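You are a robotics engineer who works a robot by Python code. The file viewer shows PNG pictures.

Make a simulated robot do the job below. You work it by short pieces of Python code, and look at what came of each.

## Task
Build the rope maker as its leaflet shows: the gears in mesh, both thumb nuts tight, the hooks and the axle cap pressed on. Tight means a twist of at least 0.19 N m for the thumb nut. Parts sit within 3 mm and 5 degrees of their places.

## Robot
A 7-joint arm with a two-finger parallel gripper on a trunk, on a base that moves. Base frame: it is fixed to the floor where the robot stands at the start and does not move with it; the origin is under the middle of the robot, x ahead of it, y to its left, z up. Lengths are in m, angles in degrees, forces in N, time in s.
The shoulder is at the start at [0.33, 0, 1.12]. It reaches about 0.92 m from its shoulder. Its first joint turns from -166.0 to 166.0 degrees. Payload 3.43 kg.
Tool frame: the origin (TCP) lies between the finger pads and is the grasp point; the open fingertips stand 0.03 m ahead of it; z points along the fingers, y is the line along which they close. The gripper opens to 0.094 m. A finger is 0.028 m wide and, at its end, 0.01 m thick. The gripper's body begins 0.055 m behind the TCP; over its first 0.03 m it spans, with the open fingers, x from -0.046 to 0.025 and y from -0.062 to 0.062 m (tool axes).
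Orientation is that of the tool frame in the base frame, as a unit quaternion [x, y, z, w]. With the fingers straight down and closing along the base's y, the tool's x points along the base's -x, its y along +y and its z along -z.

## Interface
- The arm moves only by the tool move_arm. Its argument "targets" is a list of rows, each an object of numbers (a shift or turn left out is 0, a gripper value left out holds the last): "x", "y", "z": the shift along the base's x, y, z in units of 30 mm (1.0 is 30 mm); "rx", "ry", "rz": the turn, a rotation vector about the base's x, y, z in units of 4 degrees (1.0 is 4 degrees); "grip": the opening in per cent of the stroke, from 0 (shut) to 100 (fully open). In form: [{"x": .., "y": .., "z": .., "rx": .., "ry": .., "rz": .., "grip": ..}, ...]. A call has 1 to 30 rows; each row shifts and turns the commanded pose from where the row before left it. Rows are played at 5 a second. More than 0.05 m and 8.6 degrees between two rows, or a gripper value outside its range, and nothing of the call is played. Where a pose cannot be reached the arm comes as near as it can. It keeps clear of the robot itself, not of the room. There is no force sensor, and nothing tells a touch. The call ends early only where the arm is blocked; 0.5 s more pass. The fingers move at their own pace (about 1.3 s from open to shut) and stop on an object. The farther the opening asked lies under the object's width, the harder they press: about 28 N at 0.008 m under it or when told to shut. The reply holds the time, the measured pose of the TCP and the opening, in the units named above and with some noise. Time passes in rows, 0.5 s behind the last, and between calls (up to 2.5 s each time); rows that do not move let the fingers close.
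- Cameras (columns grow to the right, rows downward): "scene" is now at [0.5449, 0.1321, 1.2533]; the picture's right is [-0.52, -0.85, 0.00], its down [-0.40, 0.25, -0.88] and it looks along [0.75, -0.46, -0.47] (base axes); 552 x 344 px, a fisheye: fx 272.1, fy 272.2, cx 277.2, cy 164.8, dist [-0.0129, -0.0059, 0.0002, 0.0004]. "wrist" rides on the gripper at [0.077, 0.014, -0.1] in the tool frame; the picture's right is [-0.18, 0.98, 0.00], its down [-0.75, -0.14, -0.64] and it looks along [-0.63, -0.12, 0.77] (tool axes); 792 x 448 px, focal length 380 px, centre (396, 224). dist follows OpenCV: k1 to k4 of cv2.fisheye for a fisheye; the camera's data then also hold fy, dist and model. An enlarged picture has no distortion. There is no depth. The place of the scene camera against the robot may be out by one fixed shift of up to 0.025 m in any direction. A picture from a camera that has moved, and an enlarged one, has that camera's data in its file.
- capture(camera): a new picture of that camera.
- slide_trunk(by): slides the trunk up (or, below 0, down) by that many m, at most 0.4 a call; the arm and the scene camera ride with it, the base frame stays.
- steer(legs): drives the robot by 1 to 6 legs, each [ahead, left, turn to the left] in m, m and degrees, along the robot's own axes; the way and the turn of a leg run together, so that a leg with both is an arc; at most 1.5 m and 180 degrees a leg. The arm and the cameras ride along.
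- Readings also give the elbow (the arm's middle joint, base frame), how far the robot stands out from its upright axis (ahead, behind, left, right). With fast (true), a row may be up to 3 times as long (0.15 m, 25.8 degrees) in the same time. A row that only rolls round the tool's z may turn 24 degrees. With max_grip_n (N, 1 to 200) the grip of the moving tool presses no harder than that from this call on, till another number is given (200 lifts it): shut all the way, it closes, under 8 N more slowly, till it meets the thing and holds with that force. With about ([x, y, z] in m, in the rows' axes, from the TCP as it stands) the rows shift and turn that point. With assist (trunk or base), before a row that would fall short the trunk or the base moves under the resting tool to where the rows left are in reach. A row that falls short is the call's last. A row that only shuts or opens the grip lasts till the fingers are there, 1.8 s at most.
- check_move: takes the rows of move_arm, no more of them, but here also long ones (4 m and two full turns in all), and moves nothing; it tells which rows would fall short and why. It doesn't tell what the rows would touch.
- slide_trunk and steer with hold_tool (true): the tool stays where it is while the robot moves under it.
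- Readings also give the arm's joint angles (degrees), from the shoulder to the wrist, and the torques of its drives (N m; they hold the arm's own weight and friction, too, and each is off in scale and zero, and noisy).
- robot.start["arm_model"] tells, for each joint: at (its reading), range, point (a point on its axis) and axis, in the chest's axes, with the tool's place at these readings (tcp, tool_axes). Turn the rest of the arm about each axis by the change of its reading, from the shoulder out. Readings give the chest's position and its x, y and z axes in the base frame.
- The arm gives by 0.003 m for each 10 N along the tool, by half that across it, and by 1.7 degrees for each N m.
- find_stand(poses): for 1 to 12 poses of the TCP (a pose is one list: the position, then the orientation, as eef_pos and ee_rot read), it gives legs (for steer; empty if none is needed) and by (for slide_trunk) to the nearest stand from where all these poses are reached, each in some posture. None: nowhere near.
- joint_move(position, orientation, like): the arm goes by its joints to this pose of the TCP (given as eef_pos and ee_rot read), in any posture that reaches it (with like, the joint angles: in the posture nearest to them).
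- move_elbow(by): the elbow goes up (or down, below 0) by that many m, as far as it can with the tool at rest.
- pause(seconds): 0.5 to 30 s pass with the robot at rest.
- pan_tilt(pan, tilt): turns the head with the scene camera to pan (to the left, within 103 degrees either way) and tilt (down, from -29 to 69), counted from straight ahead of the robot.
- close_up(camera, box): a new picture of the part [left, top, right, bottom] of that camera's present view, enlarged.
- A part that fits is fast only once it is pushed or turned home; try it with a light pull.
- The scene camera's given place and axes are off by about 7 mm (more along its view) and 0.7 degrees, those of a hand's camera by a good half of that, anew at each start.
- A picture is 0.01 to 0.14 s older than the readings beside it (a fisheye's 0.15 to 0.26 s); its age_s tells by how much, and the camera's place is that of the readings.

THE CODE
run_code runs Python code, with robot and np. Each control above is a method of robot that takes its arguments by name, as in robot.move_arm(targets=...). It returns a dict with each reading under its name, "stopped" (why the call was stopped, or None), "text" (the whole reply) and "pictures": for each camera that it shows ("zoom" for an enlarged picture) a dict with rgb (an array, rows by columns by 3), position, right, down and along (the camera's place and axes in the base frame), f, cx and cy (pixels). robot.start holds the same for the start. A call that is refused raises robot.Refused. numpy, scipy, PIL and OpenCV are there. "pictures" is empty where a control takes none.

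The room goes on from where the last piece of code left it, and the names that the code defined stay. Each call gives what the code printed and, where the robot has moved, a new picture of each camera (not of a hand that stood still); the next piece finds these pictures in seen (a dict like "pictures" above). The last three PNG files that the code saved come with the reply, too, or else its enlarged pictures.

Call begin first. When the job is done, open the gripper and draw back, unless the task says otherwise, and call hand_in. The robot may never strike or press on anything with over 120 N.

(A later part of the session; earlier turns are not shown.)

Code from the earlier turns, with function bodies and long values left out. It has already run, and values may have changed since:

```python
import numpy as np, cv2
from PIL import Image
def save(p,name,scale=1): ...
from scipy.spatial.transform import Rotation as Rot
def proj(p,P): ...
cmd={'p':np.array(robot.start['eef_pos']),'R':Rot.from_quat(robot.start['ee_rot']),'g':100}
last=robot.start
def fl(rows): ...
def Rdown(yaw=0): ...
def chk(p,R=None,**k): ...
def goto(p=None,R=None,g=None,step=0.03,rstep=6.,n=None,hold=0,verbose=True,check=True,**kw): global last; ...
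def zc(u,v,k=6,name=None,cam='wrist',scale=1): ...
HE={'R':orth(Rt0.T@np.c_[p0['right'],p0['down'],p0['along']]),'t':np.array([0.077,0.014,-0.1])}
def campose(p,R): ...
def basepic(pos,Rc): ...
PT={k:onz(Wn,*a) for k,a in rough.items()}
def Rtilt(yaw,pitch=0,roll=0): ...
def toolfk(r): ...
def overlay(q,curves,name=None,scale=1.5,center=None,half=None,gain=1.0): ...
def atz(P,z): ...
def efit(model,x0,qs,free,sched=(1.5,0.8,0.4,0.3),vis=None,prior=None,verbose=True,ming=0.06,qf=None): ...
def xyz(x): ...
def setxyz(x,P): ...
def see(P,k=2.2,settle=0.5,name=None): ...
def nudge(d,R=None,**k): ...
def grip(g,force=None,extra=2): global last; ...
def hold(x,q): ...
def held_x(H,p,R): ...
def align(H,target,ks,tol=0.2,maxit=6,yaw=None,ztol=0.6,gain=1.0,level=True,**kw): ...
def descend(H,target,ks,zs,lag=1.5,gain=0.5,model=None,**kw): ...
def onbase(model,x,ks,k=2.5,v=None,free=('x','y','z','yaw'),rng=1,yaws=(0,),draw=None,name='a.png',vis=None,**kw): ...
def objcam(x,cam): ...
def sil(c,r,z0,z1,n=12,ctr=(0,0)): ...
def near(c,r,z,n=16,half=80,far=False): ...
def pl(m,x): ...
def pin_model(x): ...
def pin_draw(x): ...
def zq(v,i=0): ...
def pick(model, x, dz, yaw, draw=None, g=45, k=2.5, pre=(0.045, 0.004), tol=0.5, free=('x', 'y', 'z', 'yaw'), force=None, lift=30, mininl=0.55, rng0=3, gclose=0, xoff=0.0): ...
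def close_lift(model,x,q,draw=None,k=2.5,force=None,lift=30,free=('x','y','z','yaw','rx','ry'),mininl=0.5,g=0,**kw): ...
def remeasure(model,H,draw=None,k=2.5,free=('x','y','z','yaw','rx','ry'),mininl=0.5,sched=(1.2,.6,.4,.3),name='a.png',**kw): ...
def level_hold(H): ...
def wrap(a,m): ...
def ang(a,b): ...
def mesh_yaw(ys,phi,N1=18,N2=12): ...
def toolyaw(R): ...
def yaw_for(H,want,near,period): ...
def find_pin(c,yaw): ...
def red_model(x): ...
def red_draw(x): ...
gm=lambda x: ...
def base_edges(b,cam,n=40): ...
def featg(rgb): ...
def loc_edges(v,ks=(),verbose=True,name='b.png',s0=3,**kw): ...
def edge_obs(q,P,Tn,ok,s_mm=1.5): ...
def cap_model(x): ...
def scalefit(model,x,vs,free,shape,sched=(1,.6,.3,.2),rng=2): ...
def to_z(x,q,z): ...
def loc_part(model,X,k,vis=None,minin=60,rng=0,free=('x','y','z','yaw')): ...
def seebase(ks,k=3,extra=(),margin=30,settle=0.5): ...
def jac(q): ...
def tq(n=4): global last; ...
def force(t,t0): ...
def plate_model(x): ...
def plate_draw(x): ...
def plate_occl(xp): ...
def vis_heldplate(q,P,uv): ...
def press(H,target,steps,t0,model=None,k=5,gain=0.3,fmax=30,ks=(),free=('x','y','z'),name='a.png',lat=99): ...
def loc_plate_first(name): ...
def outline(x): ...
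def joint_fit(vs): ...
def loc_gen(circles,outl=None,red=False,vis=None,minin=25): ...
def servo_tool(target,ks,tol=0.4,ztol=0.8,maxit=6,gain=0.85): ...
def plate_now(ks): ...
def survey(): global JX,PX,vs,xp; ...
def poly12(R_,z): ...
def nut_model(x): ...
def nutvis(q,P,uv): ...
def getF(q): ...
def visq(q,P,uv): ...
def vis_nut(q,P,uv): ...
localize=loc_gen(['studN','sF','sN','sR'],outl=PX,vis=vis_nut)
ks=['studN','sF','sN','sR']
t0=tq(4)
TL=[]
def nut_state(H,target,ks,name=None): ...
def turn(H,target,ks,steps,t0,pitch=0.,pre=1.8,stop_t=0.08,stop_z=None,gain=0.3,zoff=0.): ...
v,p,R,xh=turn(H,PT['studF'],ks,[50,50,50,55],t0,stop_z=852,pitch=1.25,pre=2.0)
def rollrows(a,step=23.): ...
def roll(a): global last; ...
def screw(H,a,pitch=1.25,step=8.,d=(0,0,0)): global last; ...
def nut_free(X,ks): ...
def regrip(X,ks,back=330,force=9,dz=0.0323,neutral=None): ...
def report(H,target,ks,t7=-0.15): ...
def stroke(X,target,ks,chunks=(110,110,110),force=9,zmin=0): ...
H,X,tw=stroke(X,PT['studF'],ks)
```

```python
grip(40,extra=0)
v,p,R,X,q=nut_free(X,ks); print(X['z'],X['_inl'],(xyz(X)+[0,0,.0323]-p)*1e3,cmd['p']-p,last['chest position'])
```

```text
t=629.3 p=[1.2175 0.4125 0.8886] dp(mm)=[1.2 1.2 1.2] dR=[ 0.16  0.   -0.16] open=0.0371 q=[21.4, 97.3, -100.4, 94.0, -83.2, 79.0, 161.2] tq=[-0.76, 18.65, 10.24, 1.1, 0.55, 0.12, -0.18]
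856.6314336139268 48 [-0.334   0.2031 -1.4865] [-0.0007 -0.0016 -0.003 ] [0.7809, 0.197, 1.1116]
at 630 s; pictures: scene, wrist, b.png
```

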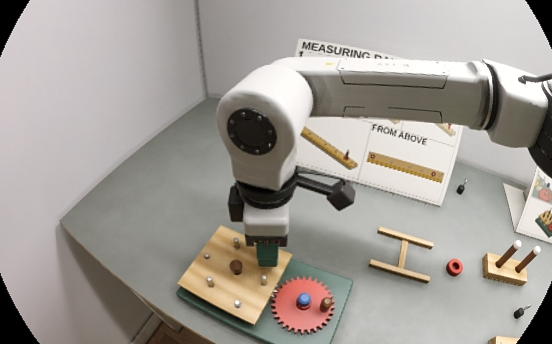

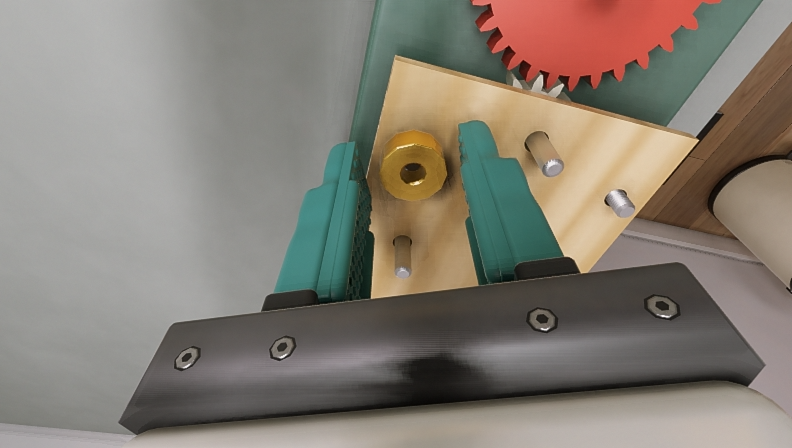

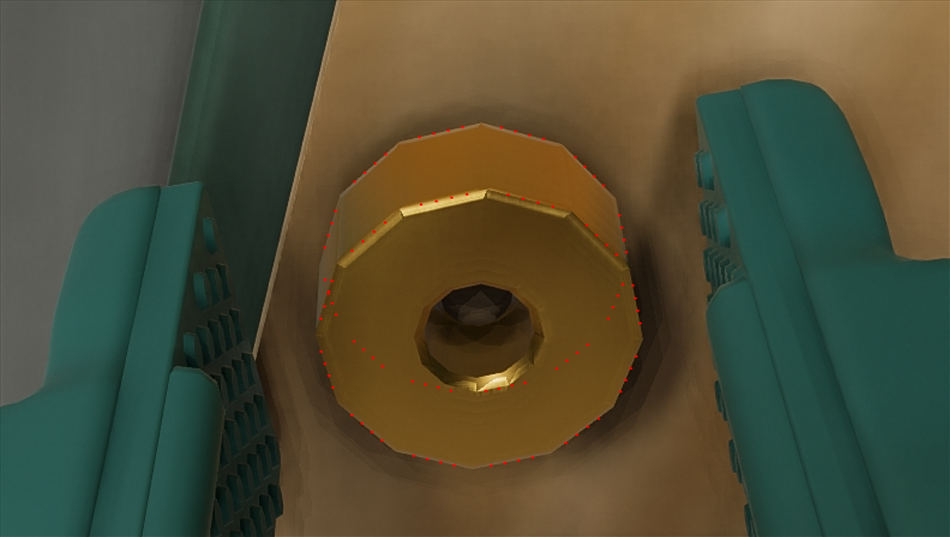

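```python
def stroke(X,target,ks,chunks=(100,100,100),force=10,stop=0.07):
    back=30*round((last['joint angles'][6]+150)/30)
    H,X,t0=regrip(X,ks,back=back,force=force); z0=X['z']; tot=0
    for a in chunks:
        screw(H,a); tot+=a; r=robot.pause(seconds=0.5); tw=r['joint torques'][6]+0.15; print('   turned %d twist %.3f'%(tot,tw),r['joint torques'])
        if tw>stop: break
    X,tw=report(H,target,ks); X['z']=z0-1.25*tot/360; return H,X,tw
for i in range(3):
    H,X,tw=stroke(X,PT['studF'],ks)
    if tw>0.07: break
```

```text
free: nut z 856.69 inl 47/48 err [-0.84  0.12 -1.82] dyaw 3.2 J7 -138 base [0.16 0.05 0.29 0.1 ]
  free: nut z 856.73 inl 47/48 err [-0.28  0.03 -0.59] dyaw 0.8 J7 -141 base [0.3  0.29 0.35 0.09]
t=636.5 p=[1.2177 0.4141 0.8896] dp(mm)=[2.  2.7 3.4] dR=[0.22 0.07 0.08] open=0.0254 q=[21.8, 92.8, -95.7, 93.7, -87.5, 84.0, -141.8] tq=[-0.2, 18.55, 11.3, 1.25, 0.54, 0.04, -0.14]
  held [ 0.64  0.06 32.98] z 856.68 cmd-act [-1.58 -1.9  -3.51]
   turned 100 twist -0.030 [-0.23, 19.38, 11.36, 0.94, 0.44, -0.05, -0.18]
   turned 200 twist -0.050 [-0.02, 18.71, 11.21, 0.59, 0.43, 0.0, -0.2]
   turned 300 twist 0.020 [-0.81, 18.43, 10.7, 1.68, 1.11, 0.2, -0.13]
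J7 158.0 z 855.88 xy [-0.03  0.03] cmd-act [-1.56 -2.08 -3.74] twist 0.000 slip 2.0 lag -0.25 base [ 0.27 -0.26  0.51 -0.04] open 0.0254
t=648.8 p=[1.2163 0.4135 0.8883] dp(mm)=[1.2 1.8 3.2] dR=[0.   0.   0.07] open=0.0372 q=[20.9, 99.7, -102.5, 94.2, -81.1, 77.1, 157.9] tq=[-0.19, 17.93, 10.18, 0.88, 0.53, 0.05, -0.18]
  free: nut z 855.64 inl 46/48 err [ 0.47  0.71 -1.27] dyaw 1.8 J7 -141 base [ 0.34 -0.24 -0.35  0.06]
  free: nut z 855.60 inl 46/48 err [ 0.15 -0.37 -0.56] dyaw 1.2 J7 -141 base [ 0.43 -0.42 -0.62 -0.02]
t=655.3 p=[1.2178 0.4131 0.8893] dp(mm)=[2.4 0.9 5.1] dR=[-0.01 -0.36 -0.28] open=0.0251 q=[21.9, 93.4, -95.2, 94.2, -87.3, 84.3, -141.1] tq=[-0.66, 17.75, 10.03, 2.58, 0.99, 0.11, -0.11]
  held [ 0.19  0.05 33.03] z 855.62 cmd-act [-1.22 -0.89 -4.42]
   turned 100 twist -0.050 [-0.39, 17.68, 10.3, 1.25, 0.47, -0.04, -0.2]
   turned 200 twist 0.030 [-1.54, 18.61, 11.58, 1.27, 0.83, -0.4, -0.12]
   turned 300 twist 0.040 [-1.07, 18.22, 10.99, 1.79, 1.17, 0.1, -0.11]
J7 158.1 z 854.94 xy [-0.03  0.25] cmd-act [-1.48 -0.9  -4.77] twist -0.020 slip 1.8 lag -0.11 base [ 0.47  0.09 -0.62  0.09] open 0.0251
t=667.3 p=[1.2164 0.4127 0.8882] dp(mm)=[1.1 0.4 5. ] dR=[-0.17  0.16 -0.25] open=0.0381 q=[20.9, 98.3, -101.5, 94.0, -82.3, 78.3, 158.2] tq=[-0.09, 18.33, 10.25, 0.61, 0.59, 0.12, -0.18]
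  free: nut z 854.57 inl 45/48 err [ 0.27 -0.43 -0.67] dyaw 2.6 J7 -141 base [ 0.4  -0.22  0.21  0.02]
  free: nut z 854.63 inl 47/48 err [ 0.08 -0.48 -0.24] dyaw 0.4 J7 -144 base [ 0.35 -0.06  0.02  0.  ]
t=673.7 p=[1.217  0.413  0.8865] dp(mm)=[1.6 1.  3.8] dR=[ 0.21 -0.29  0.3 ] open=0.0253 q=[21.9, 92.9, -95.4, 94.1, -87.6, 84.1, -144.3] tq=[-0.48, 17.65, 9.86, 2.66, 0.97, 0.13, -0.14]
  held [ 0.17  0.03 32.57] z 854.55 cmd-act [-1.25 -1.06 -4.4 ]
   turned 100 twist -0.050 [-0.75, 18.86, 11.55, 0.69, 0.62, -0.09, -0.2]
   turned 200 twist -0.020 [-0.99, 18.52, 11.9, 1.49, 1.24, 0.03, -0.17]
   turned 300 twist 0.040 [-0.17, 18.35, 9.77, 0.13, 0.32, -0.03, -0.11]
J7 154.2 z 855.07 xy [-0.01 -0.65] cmd-act [-1.39 -1.93 -5.97] twist 0.040 slip 2.6 lag 0.17 base [0.61 0.29 0.25 0.04] open 0.0251
at 685 s; pictures: scene, wrist, b.png, a.png
```

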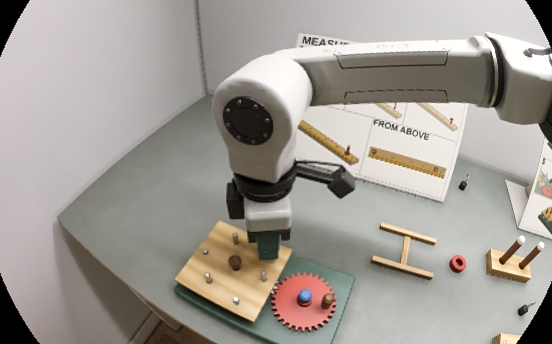

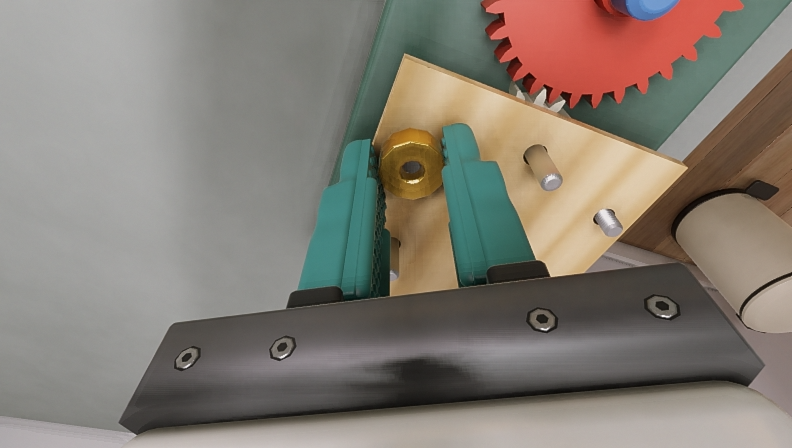

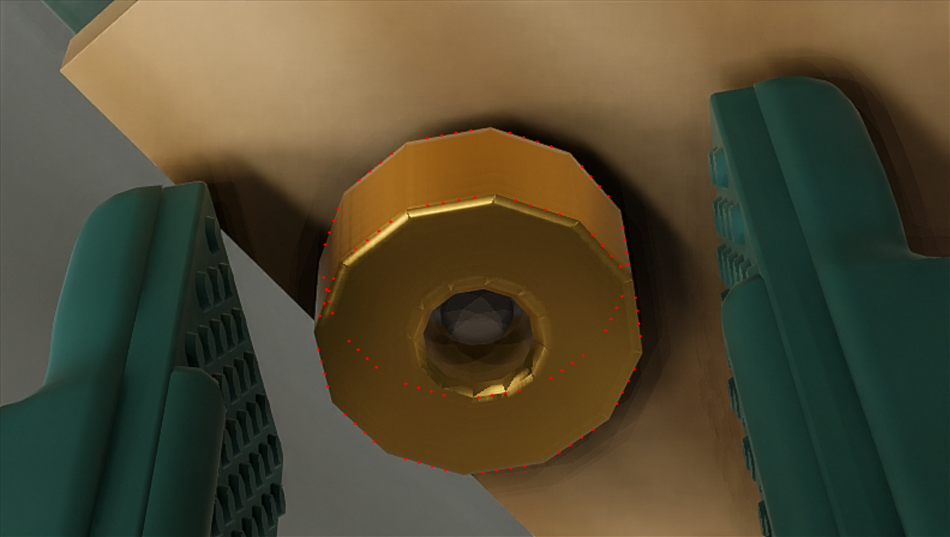

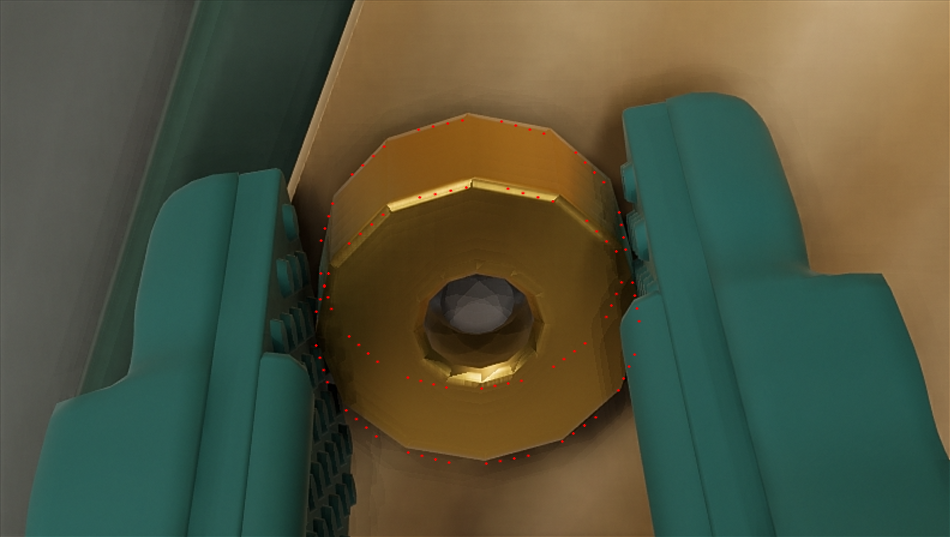

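```python
grip(40,extra=0); print(last['chest position'],last['trunk travel left (down, up)'],last['elbow'])
def fixtrunk(zc_=1.125):
    global last
    dz=zc_-last['chest position'][2]
    if abs(dz)>0.012:
        nudge([0,0,14],step=0.007,verbose=False)
        r=robot.slide_trunk(by=float(dz),hold_tool=True); last=r; print('trunk',r['chest position'],r['eef_pos'],r['stopped'])
        r=robot.pause(seconds=0.5); last=r
        cmd['p']=toolfk(r)[0]; nudge([0,0,-12],step=0.004,verbose=False)
fixtrunk()
def regrip(X,ks,back=330,force=9,dz=0.0323,neutral=None):
    grip(40,extra=0) if cmd['g']<30 else None
    if back: roll(back)
    for i in range(5):
        v,p,R,X,q=nut_free(X,ks)
        e=(xyz(X)+[0,0,dz]-p)*1e3; dy=wrap(X['yaw']+15-90-toolyaw(R),30)
        print('  free: nut z %.2f inl %d/%d err %s dyaw %.1f J7 %.0f base %s chest %.4f'%(X['z'],X['_inl'],X['_n'],np.round(e,2),dy,last['joint angles'][6],np.round([v['fit'][k] for k in 'xyzw'],2),last['chest position'][2]))
        if np.linalg.norm(e)>7: raise RuntimeError('odd')
        if np.hypot(*e[:2])<0.55 and abs(e[2])<0.8 and abs(dy)<2 or i==4: break
        nudge(e*0.7,Rot.from_euler('z',dy if abs(dy)>=2 else 0,degrees=True)*cmd['R'],verbose=False,check=False)
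    t0=np.array(last['joint torques'])
    grip(0,force,extra=2)
    v=seebase(ks); p,R=localize(v,ks,verbose=False,name=None); v['z'].append(zc(*proj(zq(v,None),xyz(X)),4)); q=zq(v,-1)
    X=efit(nut_model,X,[q],['z','yaw'],vis=visq,sched=(.8,.4,.3),verbose=False)
    H=level_hold(hold(X,q)); print('  held',np.round(H['t']*1e3,2),'z %.2f'%X['z'],'cmd-act',np.round((cmd['p']-p)*1e3,2)); H['t'][1]=0
    return H,X,t0
for i in range(2):
    H,X,tw=stroke(X,PT['studF'],ks,chunks=(50,)*6,stop=0.09)
    if tw>0.09: break
```

```text
t=685.7 p=[1.2179 0.4137 0.8866] dp(mm)=[2.6 1.7 4.9] dR=[-0.08 -0.08  0.1 ] open=0.0373 q=[20.3, 103.1, -105.1, 94.0, -77.5, 74.4, 154.2] tq=[-0.3, 17.99, 10.06, 0.28, 0.56, 0.11, -0.16]
[0.782, 0.1972, 1.0981] [-0.295, 0.315] [1.1338, 0.1061, 1.1724]
trunk [0.7814, 0.1963, 1.1232] [1.2167, 0.4152, 0.9014] None
  free: nut z 853.96 inl 47/48 err [-0.54 -1.44 -3.14] dyaw 8.1 J7 -144 base [-0.04 -0.04  0.13  0.1 ] chest 1.1232
  free: nut z 853.92 inl 47/48 err [ 0.73 -1.11 -0.86] dyaw -0.2 J7 -152 base [ 0.63 -0.5   0.6  -0.07] chest 1.1232
  free: nut z 853.92 inl 47/48 err [ 0.57 -0.14 -0.44] dyaw -0.2 J7 -152 base [ 0.21 -0.16  0.18  0.13] chest 1.1232
  free: nut z 853.96 inl 48/48 err [-0.65  0.85 -0.01] dyaw -0.1 J7 -153 base [0.47 0.13 0.31 0.03] chest 1.1232
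  free: nut z 853.95 inl 47/48 err [ 0.2  -0.22  0.41] dyaw -0.2 J7 -153 base [ 0.39 -0.31  0.57  0.02] chest 1.1232
t=699.2 p=[1.2164 0.4137 0.8861] dp(mm)=[0.1 0.7 0.9] dR=[0.   0.   0.25] open=0.0258 q=[21.4, 93.4, -98.7, 93.6, -87.2, 81.1, -152.6] tq=[-0.78, 17.84, 9.81, 2.64, 0.97, 0.2, -0.12]
  held [ 0.28  0.04 32.2 ] z 853.96 cmd-act [-0.63 -0.26 -0.92]
   turned 50 twist -0.070 [-0.15, 18.22, 9.73, 1.22, 0.41, 0.24, -0.22]
   turned 100 twist 0.050 [0.72, 17.91, 9.37, 2.15, 0.76, 0.65, -0.1]
   turned 150 twist 0.030 [-0.18, 19.01, 10.46, 0.17, -0.03, -0.26, -0.12]
   turned 200 twist 0.000 [-1.01, 18.36, 10.86, 1.73, 1.03, 0.1, -0.15]
   turned 250 twist -0.010 [-0.79, 18.48, 11.06, 1.3, 0.85, 0.04, -0.16]
   turned 300 twist -0.020 [-0.41, 19.01, 10.74, 0.29, 0.44, -0.06, -0.17]
J7 146.2 z 854.28 xy [-0.17  0.43] cmd-act [-0.91  0.14 -2.29] twist -0.030 slip -2.4 lag 0.37 base [ 0.45  0.01 -0.84  0.07] open 0.0251
t=714.4 p=[1.2171 0.4128 0.8865] dp(mm)=[ 1.1 -0.3  2.3] dR=[-0.02  0.16  0.22] open=0.0371 q=[20.0, 100.7, -106.4, 93.6, -79.7, 73.3, 146.2] tq=[-0.41, 18.56, 9.92, 0.56, 0.55, 0.1, -0.14]
  free: nut z 853.96 inl 48/48 err [ 0.29 -0.17  0.17] dyaw -3.6 J7 -152 base [ 0.6  -0.06 -0.45 -0.  ] chest 1.1220
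  free: nut z 853.97 inl 48/48 err [-0.73 -0.17 -0.08] dyaw -0.2 J7 -149 base [ 0.1   0.11 -0.4   0.12] chest 1.1220
  free: nut z 853.97 inl 47/48 err [ 0.07 -0.18  0.35] dyaw -0.8 J7 -149 base [ 0.44 -0.03 -0.8   0.02] chest 1.1220
t=722.3 p=[1.2177 0.4139 0.8852] dp(mm)=[2.  1.  0.9] dR=[ 0.04 -0.11  0.4 ] open=0.0254 q=[21.4, 93.6, -98.6, 93.6, -86.9, 81.2, -149.2] tq=[-0.39, 18.1, 10.16, 1.35, 0.51, 0.03, -0.13]
  held [ 0.33  0.06 32.24] z 853.93 cmd-act [-1.29 -0.42 -1.92]
   turned 50 twist 0.000 [-0.16, 18.79, 11.0, 1.16, 0.62, 0.1, -0.15]
   turned 100 twist 0.040 [-1.2, 18.56, 11.44, 1.21, 0.64, -0.4, -0.11]
   turned 150 twist 0.010 [-0.38, 17.85, 10.07, 0.78, 0.42, 0.0, -0.14]
   turned 200 twist 0.000 [-0.08, 18.33, 10.13, 0.57, 0.29, 0.01, -0.15]
   turned 250 twist 0.020 [-0.41, 18.55, 10.49, 0.71, 0.6, 0.19, -0.13]
   turned 300 twist 0.020 [-0.27, 17.86, 9.34, 1.2, 0.81, 0.39, -0.13]
J7 149.7 z 853.86 xy [ 0.07 -0.62] cmd-act [-1.1  -0.96 -2.89] twist 0.030 slip -2.7 lag 0.49 base [ 0.5  -0.17  0.22  0.08] open 0.0251
at 737 s; pictures: scene, wrist, b.png, a.png
```

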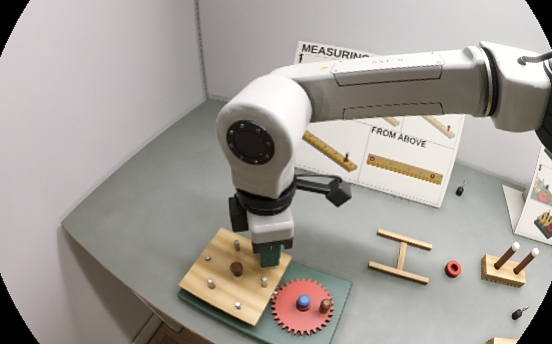

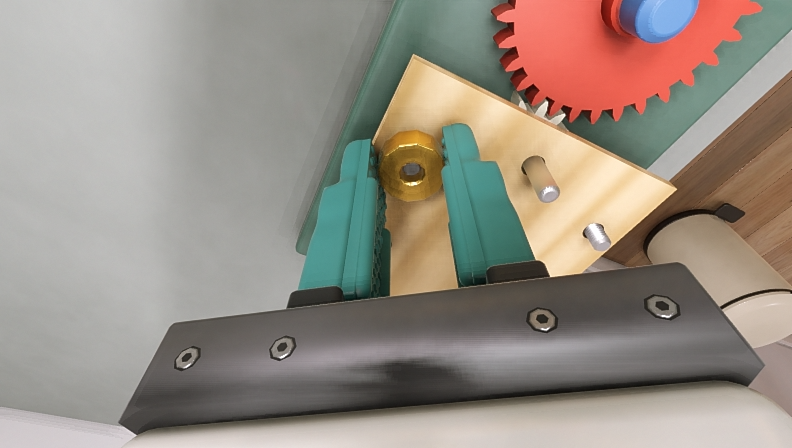

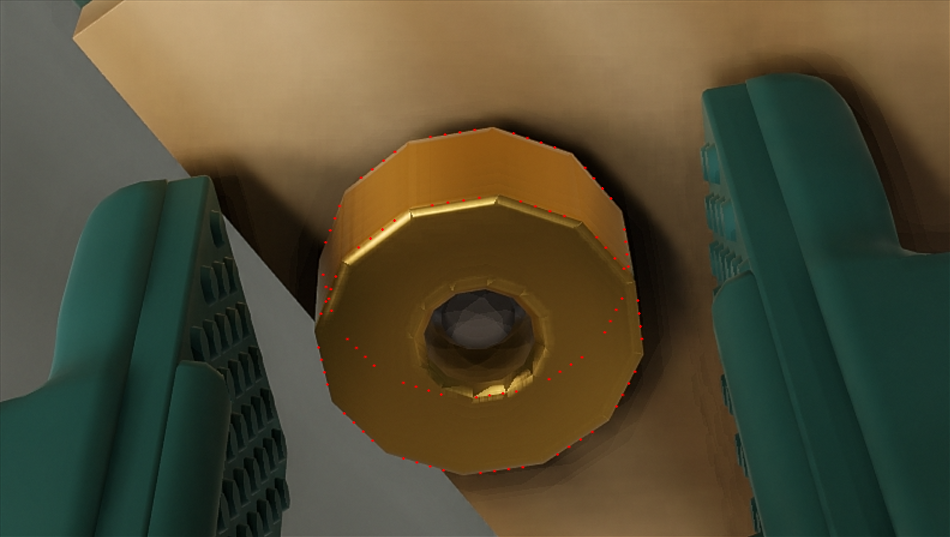

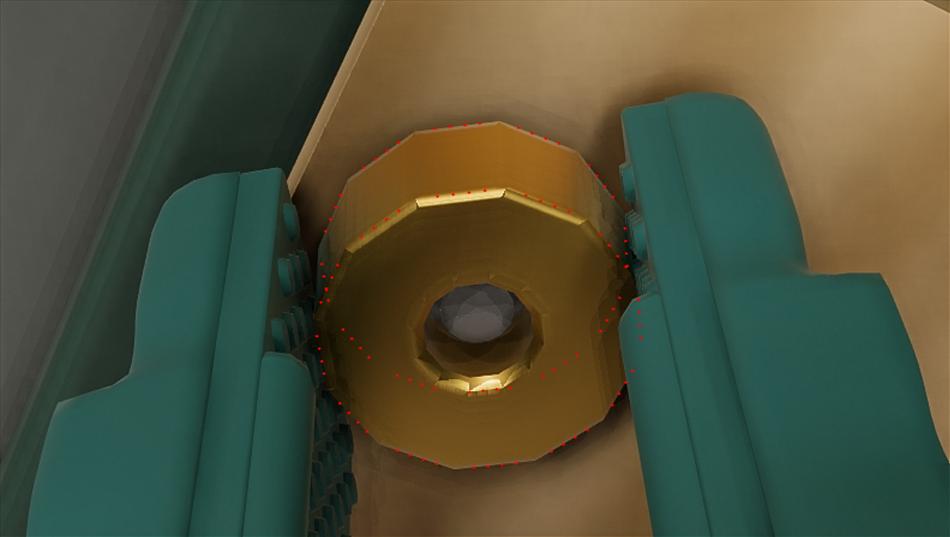

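```python
grip(40,extra=0)
v,p,R,X,q=nut_free(X,ks); print(X['z'],X['yaw'])
nudge([0,0,50],step=0.01,verbose=False)
roll(180)
print(last['joint angles'],toolyaw(cmd['R']))
goto([1.25,0.2,0.97],Rdown(-60),g=100)
Sc=robot.capture(camera='scene')['pictures']['scene']; uv=proj(Sc,PT['studF']); print(uv)
z=zc(uv[0]-3,uv[1]-5,10,'a.png',cam='scene',scale=2)
save(robot.close_up(camera='scene',box=[100,220,440,344])['pictures']['zoom'],'c.png',1.5)
```

```text
t=737.8 p=[1.2175 0.4145 0.8849] dp(mm)=[2.1 1.5 1.7] dR=[ 0.25 -0.06  0.4 ] open=0.0379 q=[19.7, 102.3, -107.7, 94.1, -78.5, 71.6, 149.7] tq=[-0.44, 17.93, 9.93, 0.2, 0.52, 0.12, -0.19]
853.887632496642 -37.05945511263384
[21.9, 97.8, -94.8, 93.9, -82.4, 84.8, -29.8] -79.68894184511038
t=743.9 p=[1.2513 0.2001 0.9739] dp(mm)=[1.3 0.1 3.9] dR=[ 0.24 -0.27  0.41] open=0.0941 q=[50.1, 99.4, -90.0, 97.1, -80.7, 88.6, -73.7] tq=[-0.79, 17.94, 10.2, 0.57, 0.54, 0.11, -0.11]
[263.0838 259.8426]
at 744 s; pictures: scene, wrist, b.png, a.png, c.png
```

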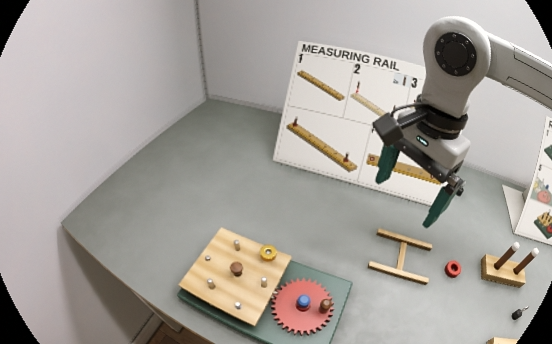

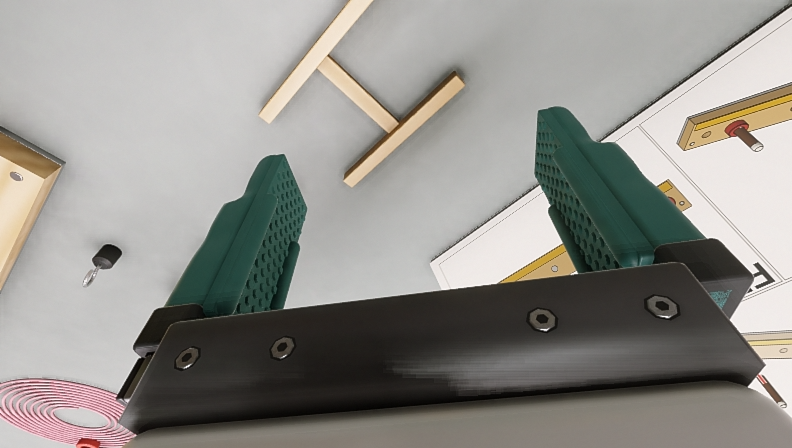

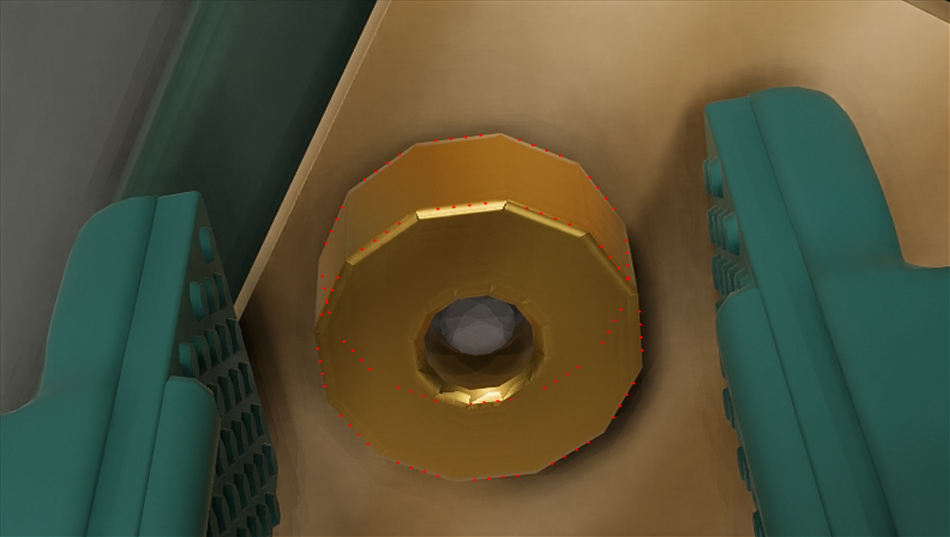

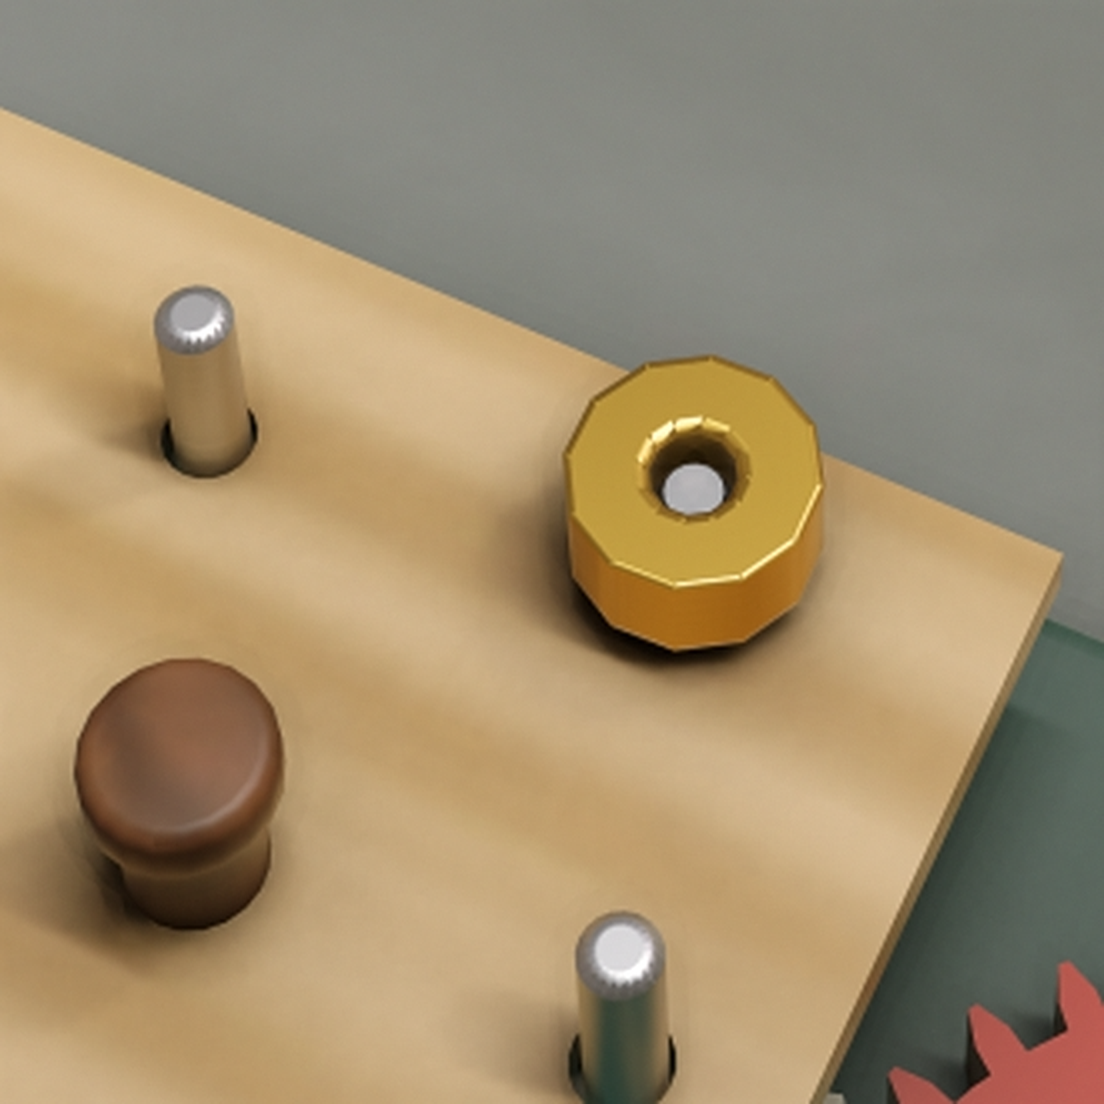

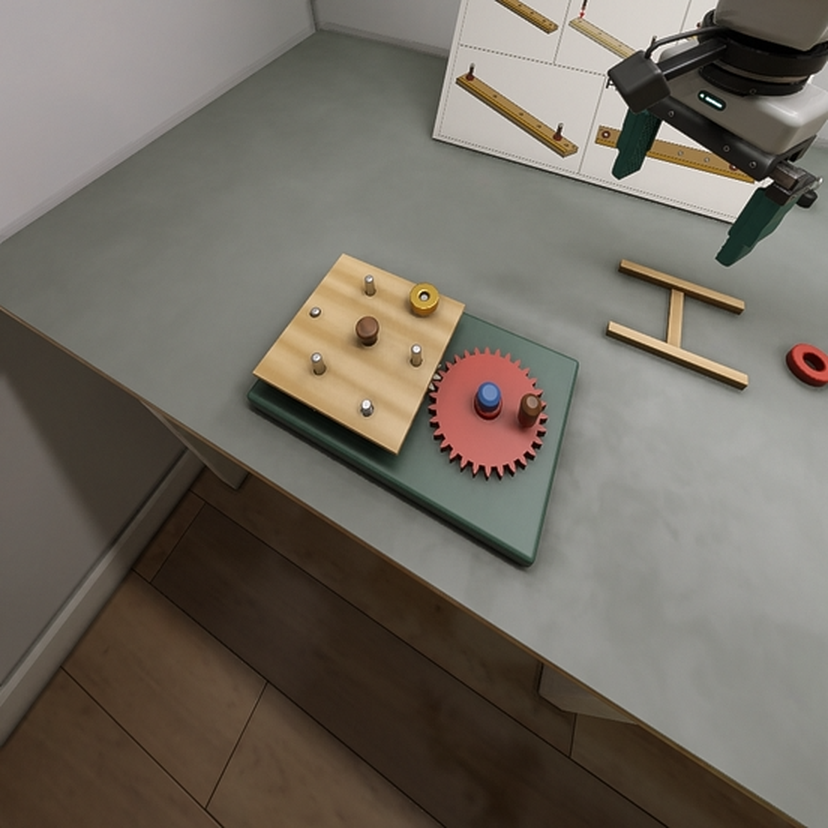

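```python
cmd['p']=toolfk(last)[0]; cmd['R']=Rdown(-60)
Rv=Rtilt(50,-55); print(Rv.apply([0,0,1]))
camp=atz(PT['studF'],0.90)-0.27*np.array([np.cos(np.radians(50)),np.sin(np.radians(50)),0]); pv=camp-Rv.apply(HE['t']); print(pv,proj(basepic(*campose(pv,Rv)),PT['studF']))
goto([1.2,0.25,1.0],Rdown(0),verbose=False)
print(chk(pv+[0,0,0.06],Rv))
Rv2=Rtilt(-25,-55); camp=atz(PT['studF'],0.90)-0.3*np.array([np.cos(np.radians(-25)),np.sin(np.radians(-25)),0]); print(camp-Rv2.apply(HE['t']),chk(camp-Rv2.apply(HE['t'])+[0,0,.06],Rv2))
```

```text
[ 0.5265  0.6275 -0.5736]
[1.131  0.2985 0.9058] [428.169  134.1549]
every row is in reach
[1.0566 0.4788 0.9058] every row is in reach
at 746 s; pictures: scene, wrist
```

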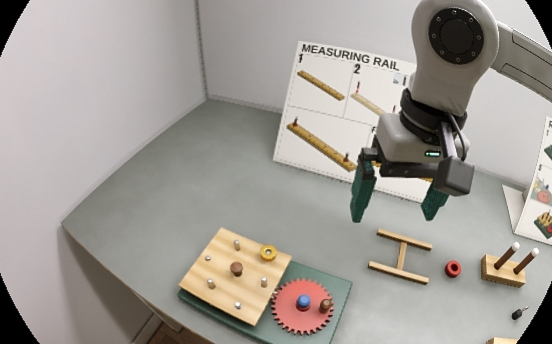

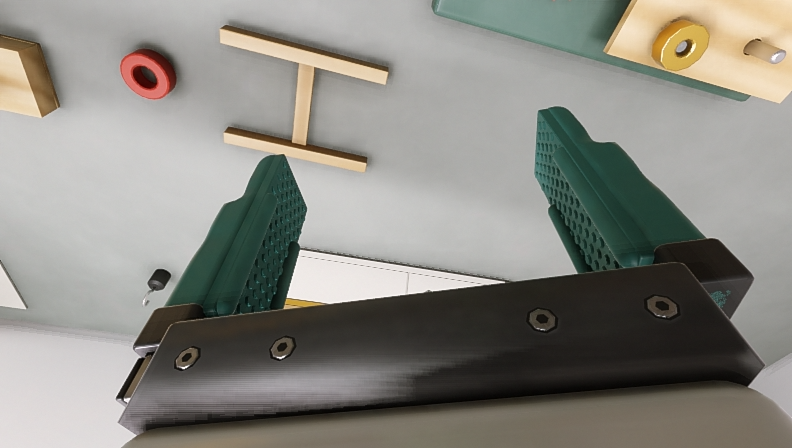

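```python
pv2=pv-0.05*np.array([np.cos(np.radians(50)),np.sin(np.radians(50)),0])+[0,0,0.005]
goto(pv2+[0,0,0.07],Rv); goto(pv2,step=0.015)
v=see(atz(PT['studF'],0.855),k=6); q=zq(v)
im=overlay(q,[],None,scale=1.5,gain=1.4); Image.fromarray(im[::-1,::-1].copy()).save('a.png')
```

```text
t=749.8 p=[1.0991 0.2623 0.9783] dp(mm)=[ 0.2  2.1 -2.5] dR=[-0.4  -0.42  0.58] open=0.0941 q=[85.3, 74.8, -87.6, 145.7, -106.6, 49.6, -169.2] tq=[-0.04, 11.12, 7.55, 2.71, 0.5, -0.58, -0.15]
t=751.3 p=[1.0981 0.2614 0.9092] dp(mm)=[-0.8  1.2 -1.6] dR=[-0.27 -0.58  0.44] open=0.0941 q=[83.8, 84.8, -104.9, 144.0, -122.8, 32.2, -159.2] tq=[-0.17, 11.75, 7.95, 3.9, 0.47, -0.44, -0.18]
at 752 s; pictures: scene, wrist, a.png
```

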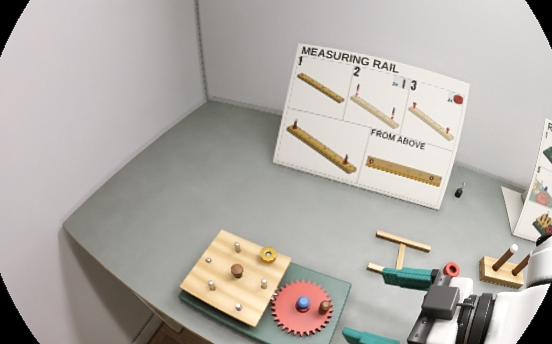

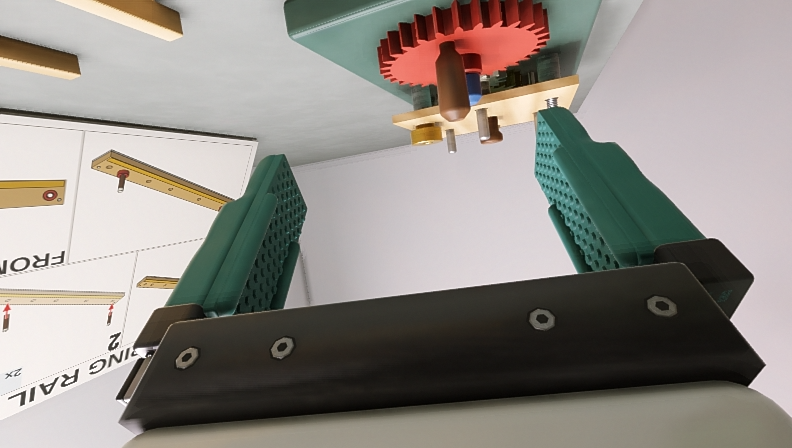

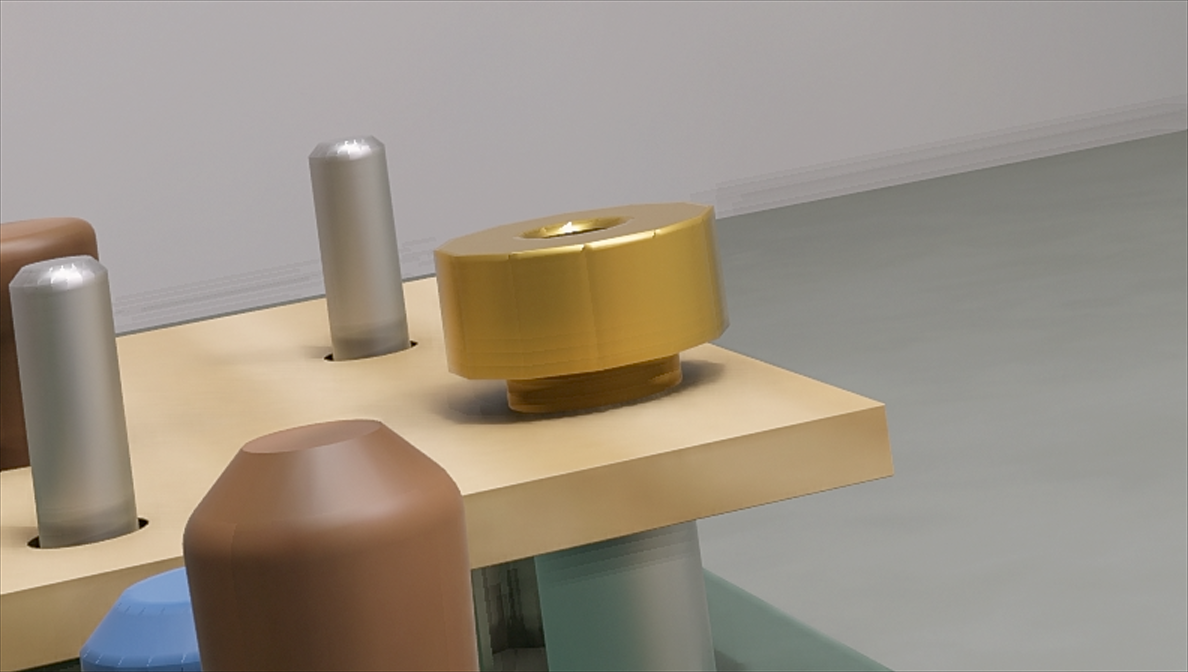

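```python
goto(pv2+[0,0,0.09],step=0.02,verbose=False)
goto([1.19,0.30,0.99],Rdown(0),g=40,verbose=False)
goto(atz(PT['studF'],0.95),Rdown(8),verbose=True)
cmd['p']=toolfk(last)[0]; cmd['R']=Rdown(toolyaw(toolfk(last)[1]))
goto(atz(PT['studF'],0.95),verbose=True)
def level_tool():
    global last
    last=robot.pause(seconds=0.5); R=toolfk(last)[1]; want=Rdown(toolyaw(R)); d=(want*R.inv()).as_rotvec(degrees=True); print('tilt',d)
    if np.linalg.norm(d)>0.35:
        last=robot.move_arm(targets=[dict(rx=float(d[0]/4),ry=float(d[1]/4))])
level_tool()
goto(atz(PT['studF'],0.886),step=0.008)
X['z']=853.9
H,X,t0=regrip(X,ks,back=0,force=18,dz=0.030)
t7=tq(6)[6]; print('t7',t7,X['yaw'])
def tighten(H,X,steps,t7,stop=0.3):
    y0=None
    for a in steps:
        screw(H,a,pitch=0); tw=last['joint torques'][6]-t7; T=list(last['joint torques'])
        v=seebase(ks); tw2=last['joint torques'][6]-t7; p,R=localize(v,ks,verbose=False,name=None); v['z'].append(zc(*proj(zq(v,None),xyz(X)),4)); q=zq(v,-1)
        best=None
        for dy in (0,-a/2,-a):
            xx=dict(X); xx['yaw']=X['yaw']+dy; xm=efit(nut_model,xx,[q],['z','yaw'],vis=visq,sched=(.8,.4,.2),verbose=False)
            if best is None or xm['_inl']>best['_inl']: best=xm
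        overlay(q,[nut_model(best)[0]],'a.png',scale=1.2)
        print('turn %.0f twist %.3f then %.3f nut yaw %.1f (%.1f) z %.2f inl %d lag %.2f base %s open %.4f'%(a,tw,tw2,best['yaw'],best['yaw']-X['yaw'],best['z'],best['_inl'],wrap(toolyaw(R)-toolyaw(cmd['R']),360),np.round([v['fit'][k] for k in 'xyzw'],2),last['opening']))
        X=best
        if tw>stop or abs(v['fit']['w'])>0.5: break
    return X
X=tighten(H,X,[3,3,3,3,3,3],t7)
```

```text
t=758.3 p=[1.217  0.4157 0.9466] dp(mm)=[ 0.3  2.6 -3.4] dR=[ 0.02 -0.23  0.49] open=0.0402 q=[21.2, 103.1, -99.4, 93.9, -77.6, 79.9, -118.2] tq=[-0.61, 17.77, 10.01, 0.01, 0.55, 0.04, -0.15]
t=759.1 p=[1.2184 0.4125 0.9497] dp(mm)=[ 1.7 -0.6 -0.3] dR=[ 0.02 -0.23 -0.06] open=0.0432 q=[21.7, 103.4, -99.1, 94.1, -77.4, 80.2, -118.5] tq=[-0.33, 17.61, 9.87, -0.01, 0.5, 0.02, -0.19]
tilt [0.0465 0.214  0.0001]
t=762.3 p=[1.217  0.4135 0.8884] dp(mm)=[0.3 0.4 2.4] dR=[ 0.02 -0.23 -0.06] open=0.0372 q=[20.5, 98.4, -103.6, 93.7, -82.5, 76.0, -117.4] tq=[-0.48, 18.82, 10.3, 0.62, 0.6, 0.14, -0.13]
  free: nut z 853.96 inl 48/48 err [-1.06 -0.72 -5.03] dyaw -0.9 J7 -117 base [0.32 0.16 0.28 0.11] chest 1.1227
  free: nut z 853.89 inl 48/48 err [-0.23  1.25 -1.52] dyaw -0.9 J7 -117 base [ 0.36 -0.45 -0.4   0.07] chest 1.1227
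  free: nut z 853.97 inl 48/48 err [-0.44 -0.79 -1.21] dyaw -0.7 J7 -117 base [0.27 0.24 0.34 0.05] chest 1.1227
  free: nut z 853.88 inl 48/48 err [0.15 1.11 0.1 ] dyaw -0.9 J7 -117 base [0.42 0.1  0.39 0.08] chest 1.1227
  free: nut z 853.95 inl 48/48 err [-0.06 -0.88 -0.5 ] dyaw -0.7 J7 -117 base [ 0.17  0.11 -0.17  0.02] chest 1.1227
t=768.5 p=[1.2175 0.4131 0.884 ] dp(mm)=[ 2.  -0.6  3.4] dR=[-0.1  -0.24 -0.06] open=0.0248 q=[20.4, 98.1, -104.0, 93.8, -82.9, 75.8, -117.2] tq=[-1.5, 17.51, 10.77, 1.1, 0.72, -0.41, -0.13]
  held [ 0.16  0.04 30.19] z 853.92 cmd-act [-1.16  0.49 -3.48]
t7 -0.15333333333333335 -7.079055889370066
turn 3 twist 0.103 then 0.113 nut yaw -7.8 (-0.8) z 853.88 inl 38 lag 0.26 base [ 0.38 -0.41  0.17  0.07] open 0.0248
turn 3 twist 0.153 then 0.063 nut yaw -9.4 (-1.6) z 853.89 inl 37 lag 0.11 base [ 0.28 -0.19  0.1   0.03] open 0.0248
turn 3 twist 0.153 then 0.093 nut yaw -12.2 (-2.7) z 853.90 inl 37 lag 0.22 base [ 0.22 -0.09  0.05  0.07] open 0.0248
turn 3 twist 0.133 then 0.093 nut yaw -15.0 (-2.8) z 853.92 inl 37 lag 0.09 base [ 0.02 -0.29 -0.02  0.07] open 0.0248
turn 3 twist 0.163 then 0.073 nut yaw -17.6 (-2.7) z 853.91 inl 36 lag 0.21 base [ 0.02 -0.08 -0.09  0.03] open 0.0249
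turn 3 twist 0.153 then 0.103 nut yaw -19.8 (-2.2) z 853.87 inl 36 lag 0.26 base [ 0.22 -0.33 -0.43  0.05] open 0.0249
at 778 s; pictures: scene, wrist, b.png, a.png
```

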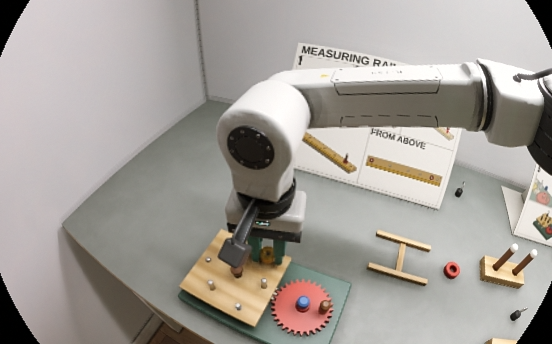

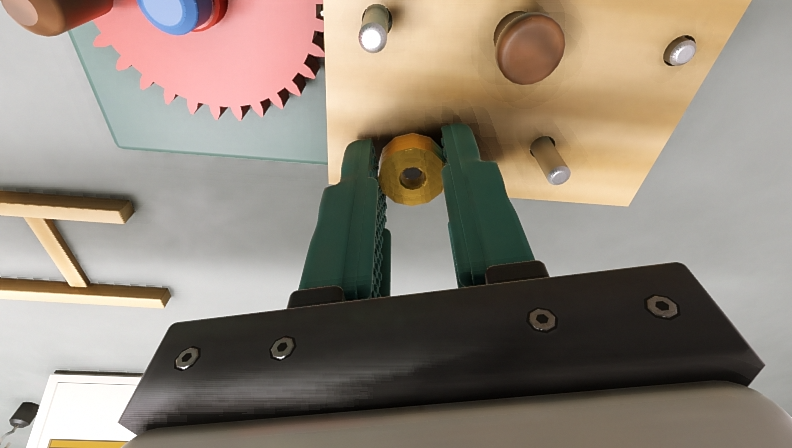

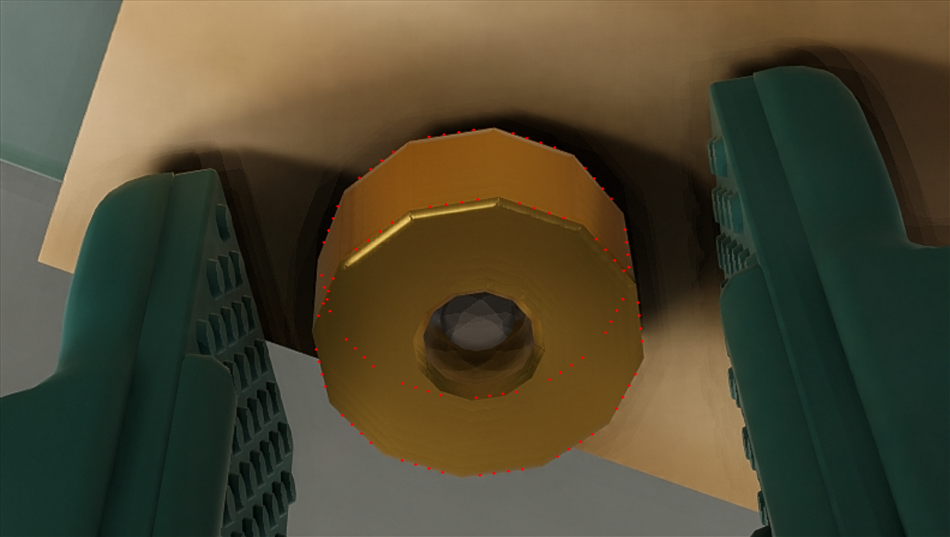

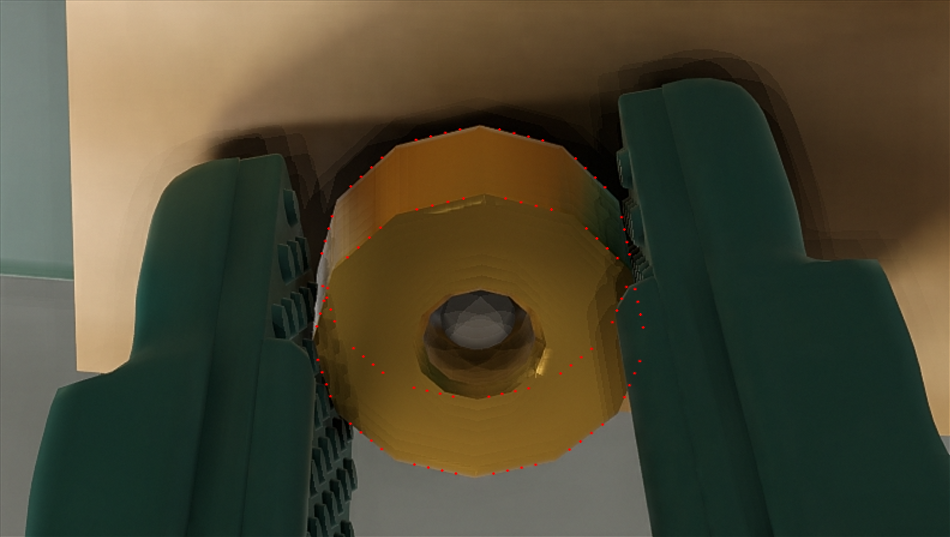

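```python
import inspect
grip(0,200)
X=tighten(H,X,[3]*6,t7,stop=0.33)
print(last['joint angles'], last['joint torques'])
```

```text
t=778.8 p=[1.2179 0.413  0.8839] dp(mm)=[ 2.4 -0.6  3.3] dR=[-0.22  0.13 -0.19] open=0.0249 q=[20.2, 98.5, -104.6, 93.4, -82.0, 75.3, -99.5] tq=[-1.39, 18.38, 10.64, 0.71, 0.59, -0.39, -0.06]
turn 3 twist 0.153 then 0.103 nut yaw -22.7 (-2.9) z 853.91 inl 34 lag 0.25 base [0.22 0.25 0.14 0.1 ] open 0.0248
turn 3 twist 0.163 then 0.163 nut yaw -25.5 (-2.8) z 853.93 inl 34 lag 0.35 base [0.12 0.32 0.1  0.14] open 0.0248
turn 3 twist 0.173 then 0.103 nut yaw -28.6 (-3.1) z 853.95 inl 34 lag 0.14 base [0.23 0.26 0.3  0.05] open 0.0248
turn 3 twist 0.173 then 0.113 nut yaw -31.2 (-2.6) z 853.90 inl 34 lag 0.18 base [-0.12  0.02  0.15  0.13] open 0.0249
turn 3 twist 0.193 then 0.133 nut yaw -33.8 (-2.6) z 853.90 inl 36 lag 0.16 base [ 0.48  0.03 -0.09  0.11] open 0.0249
turn 3 twist 0.183 then 0.133 nut yaw -35.3 (-1.5) z 853.93 inl 36 lag 0.24 base [-0.07 -0.37 -0.47  0.09] open 0.0244
[20.2, 99.3, -105.2, 94.0, -81.9, 74.3, -81.4] [-0.26, 17.28, 9.09, 2.6, 1.14, 0.41, -0.02]
at 785 s; pictures: scene, wrist, a.png
```

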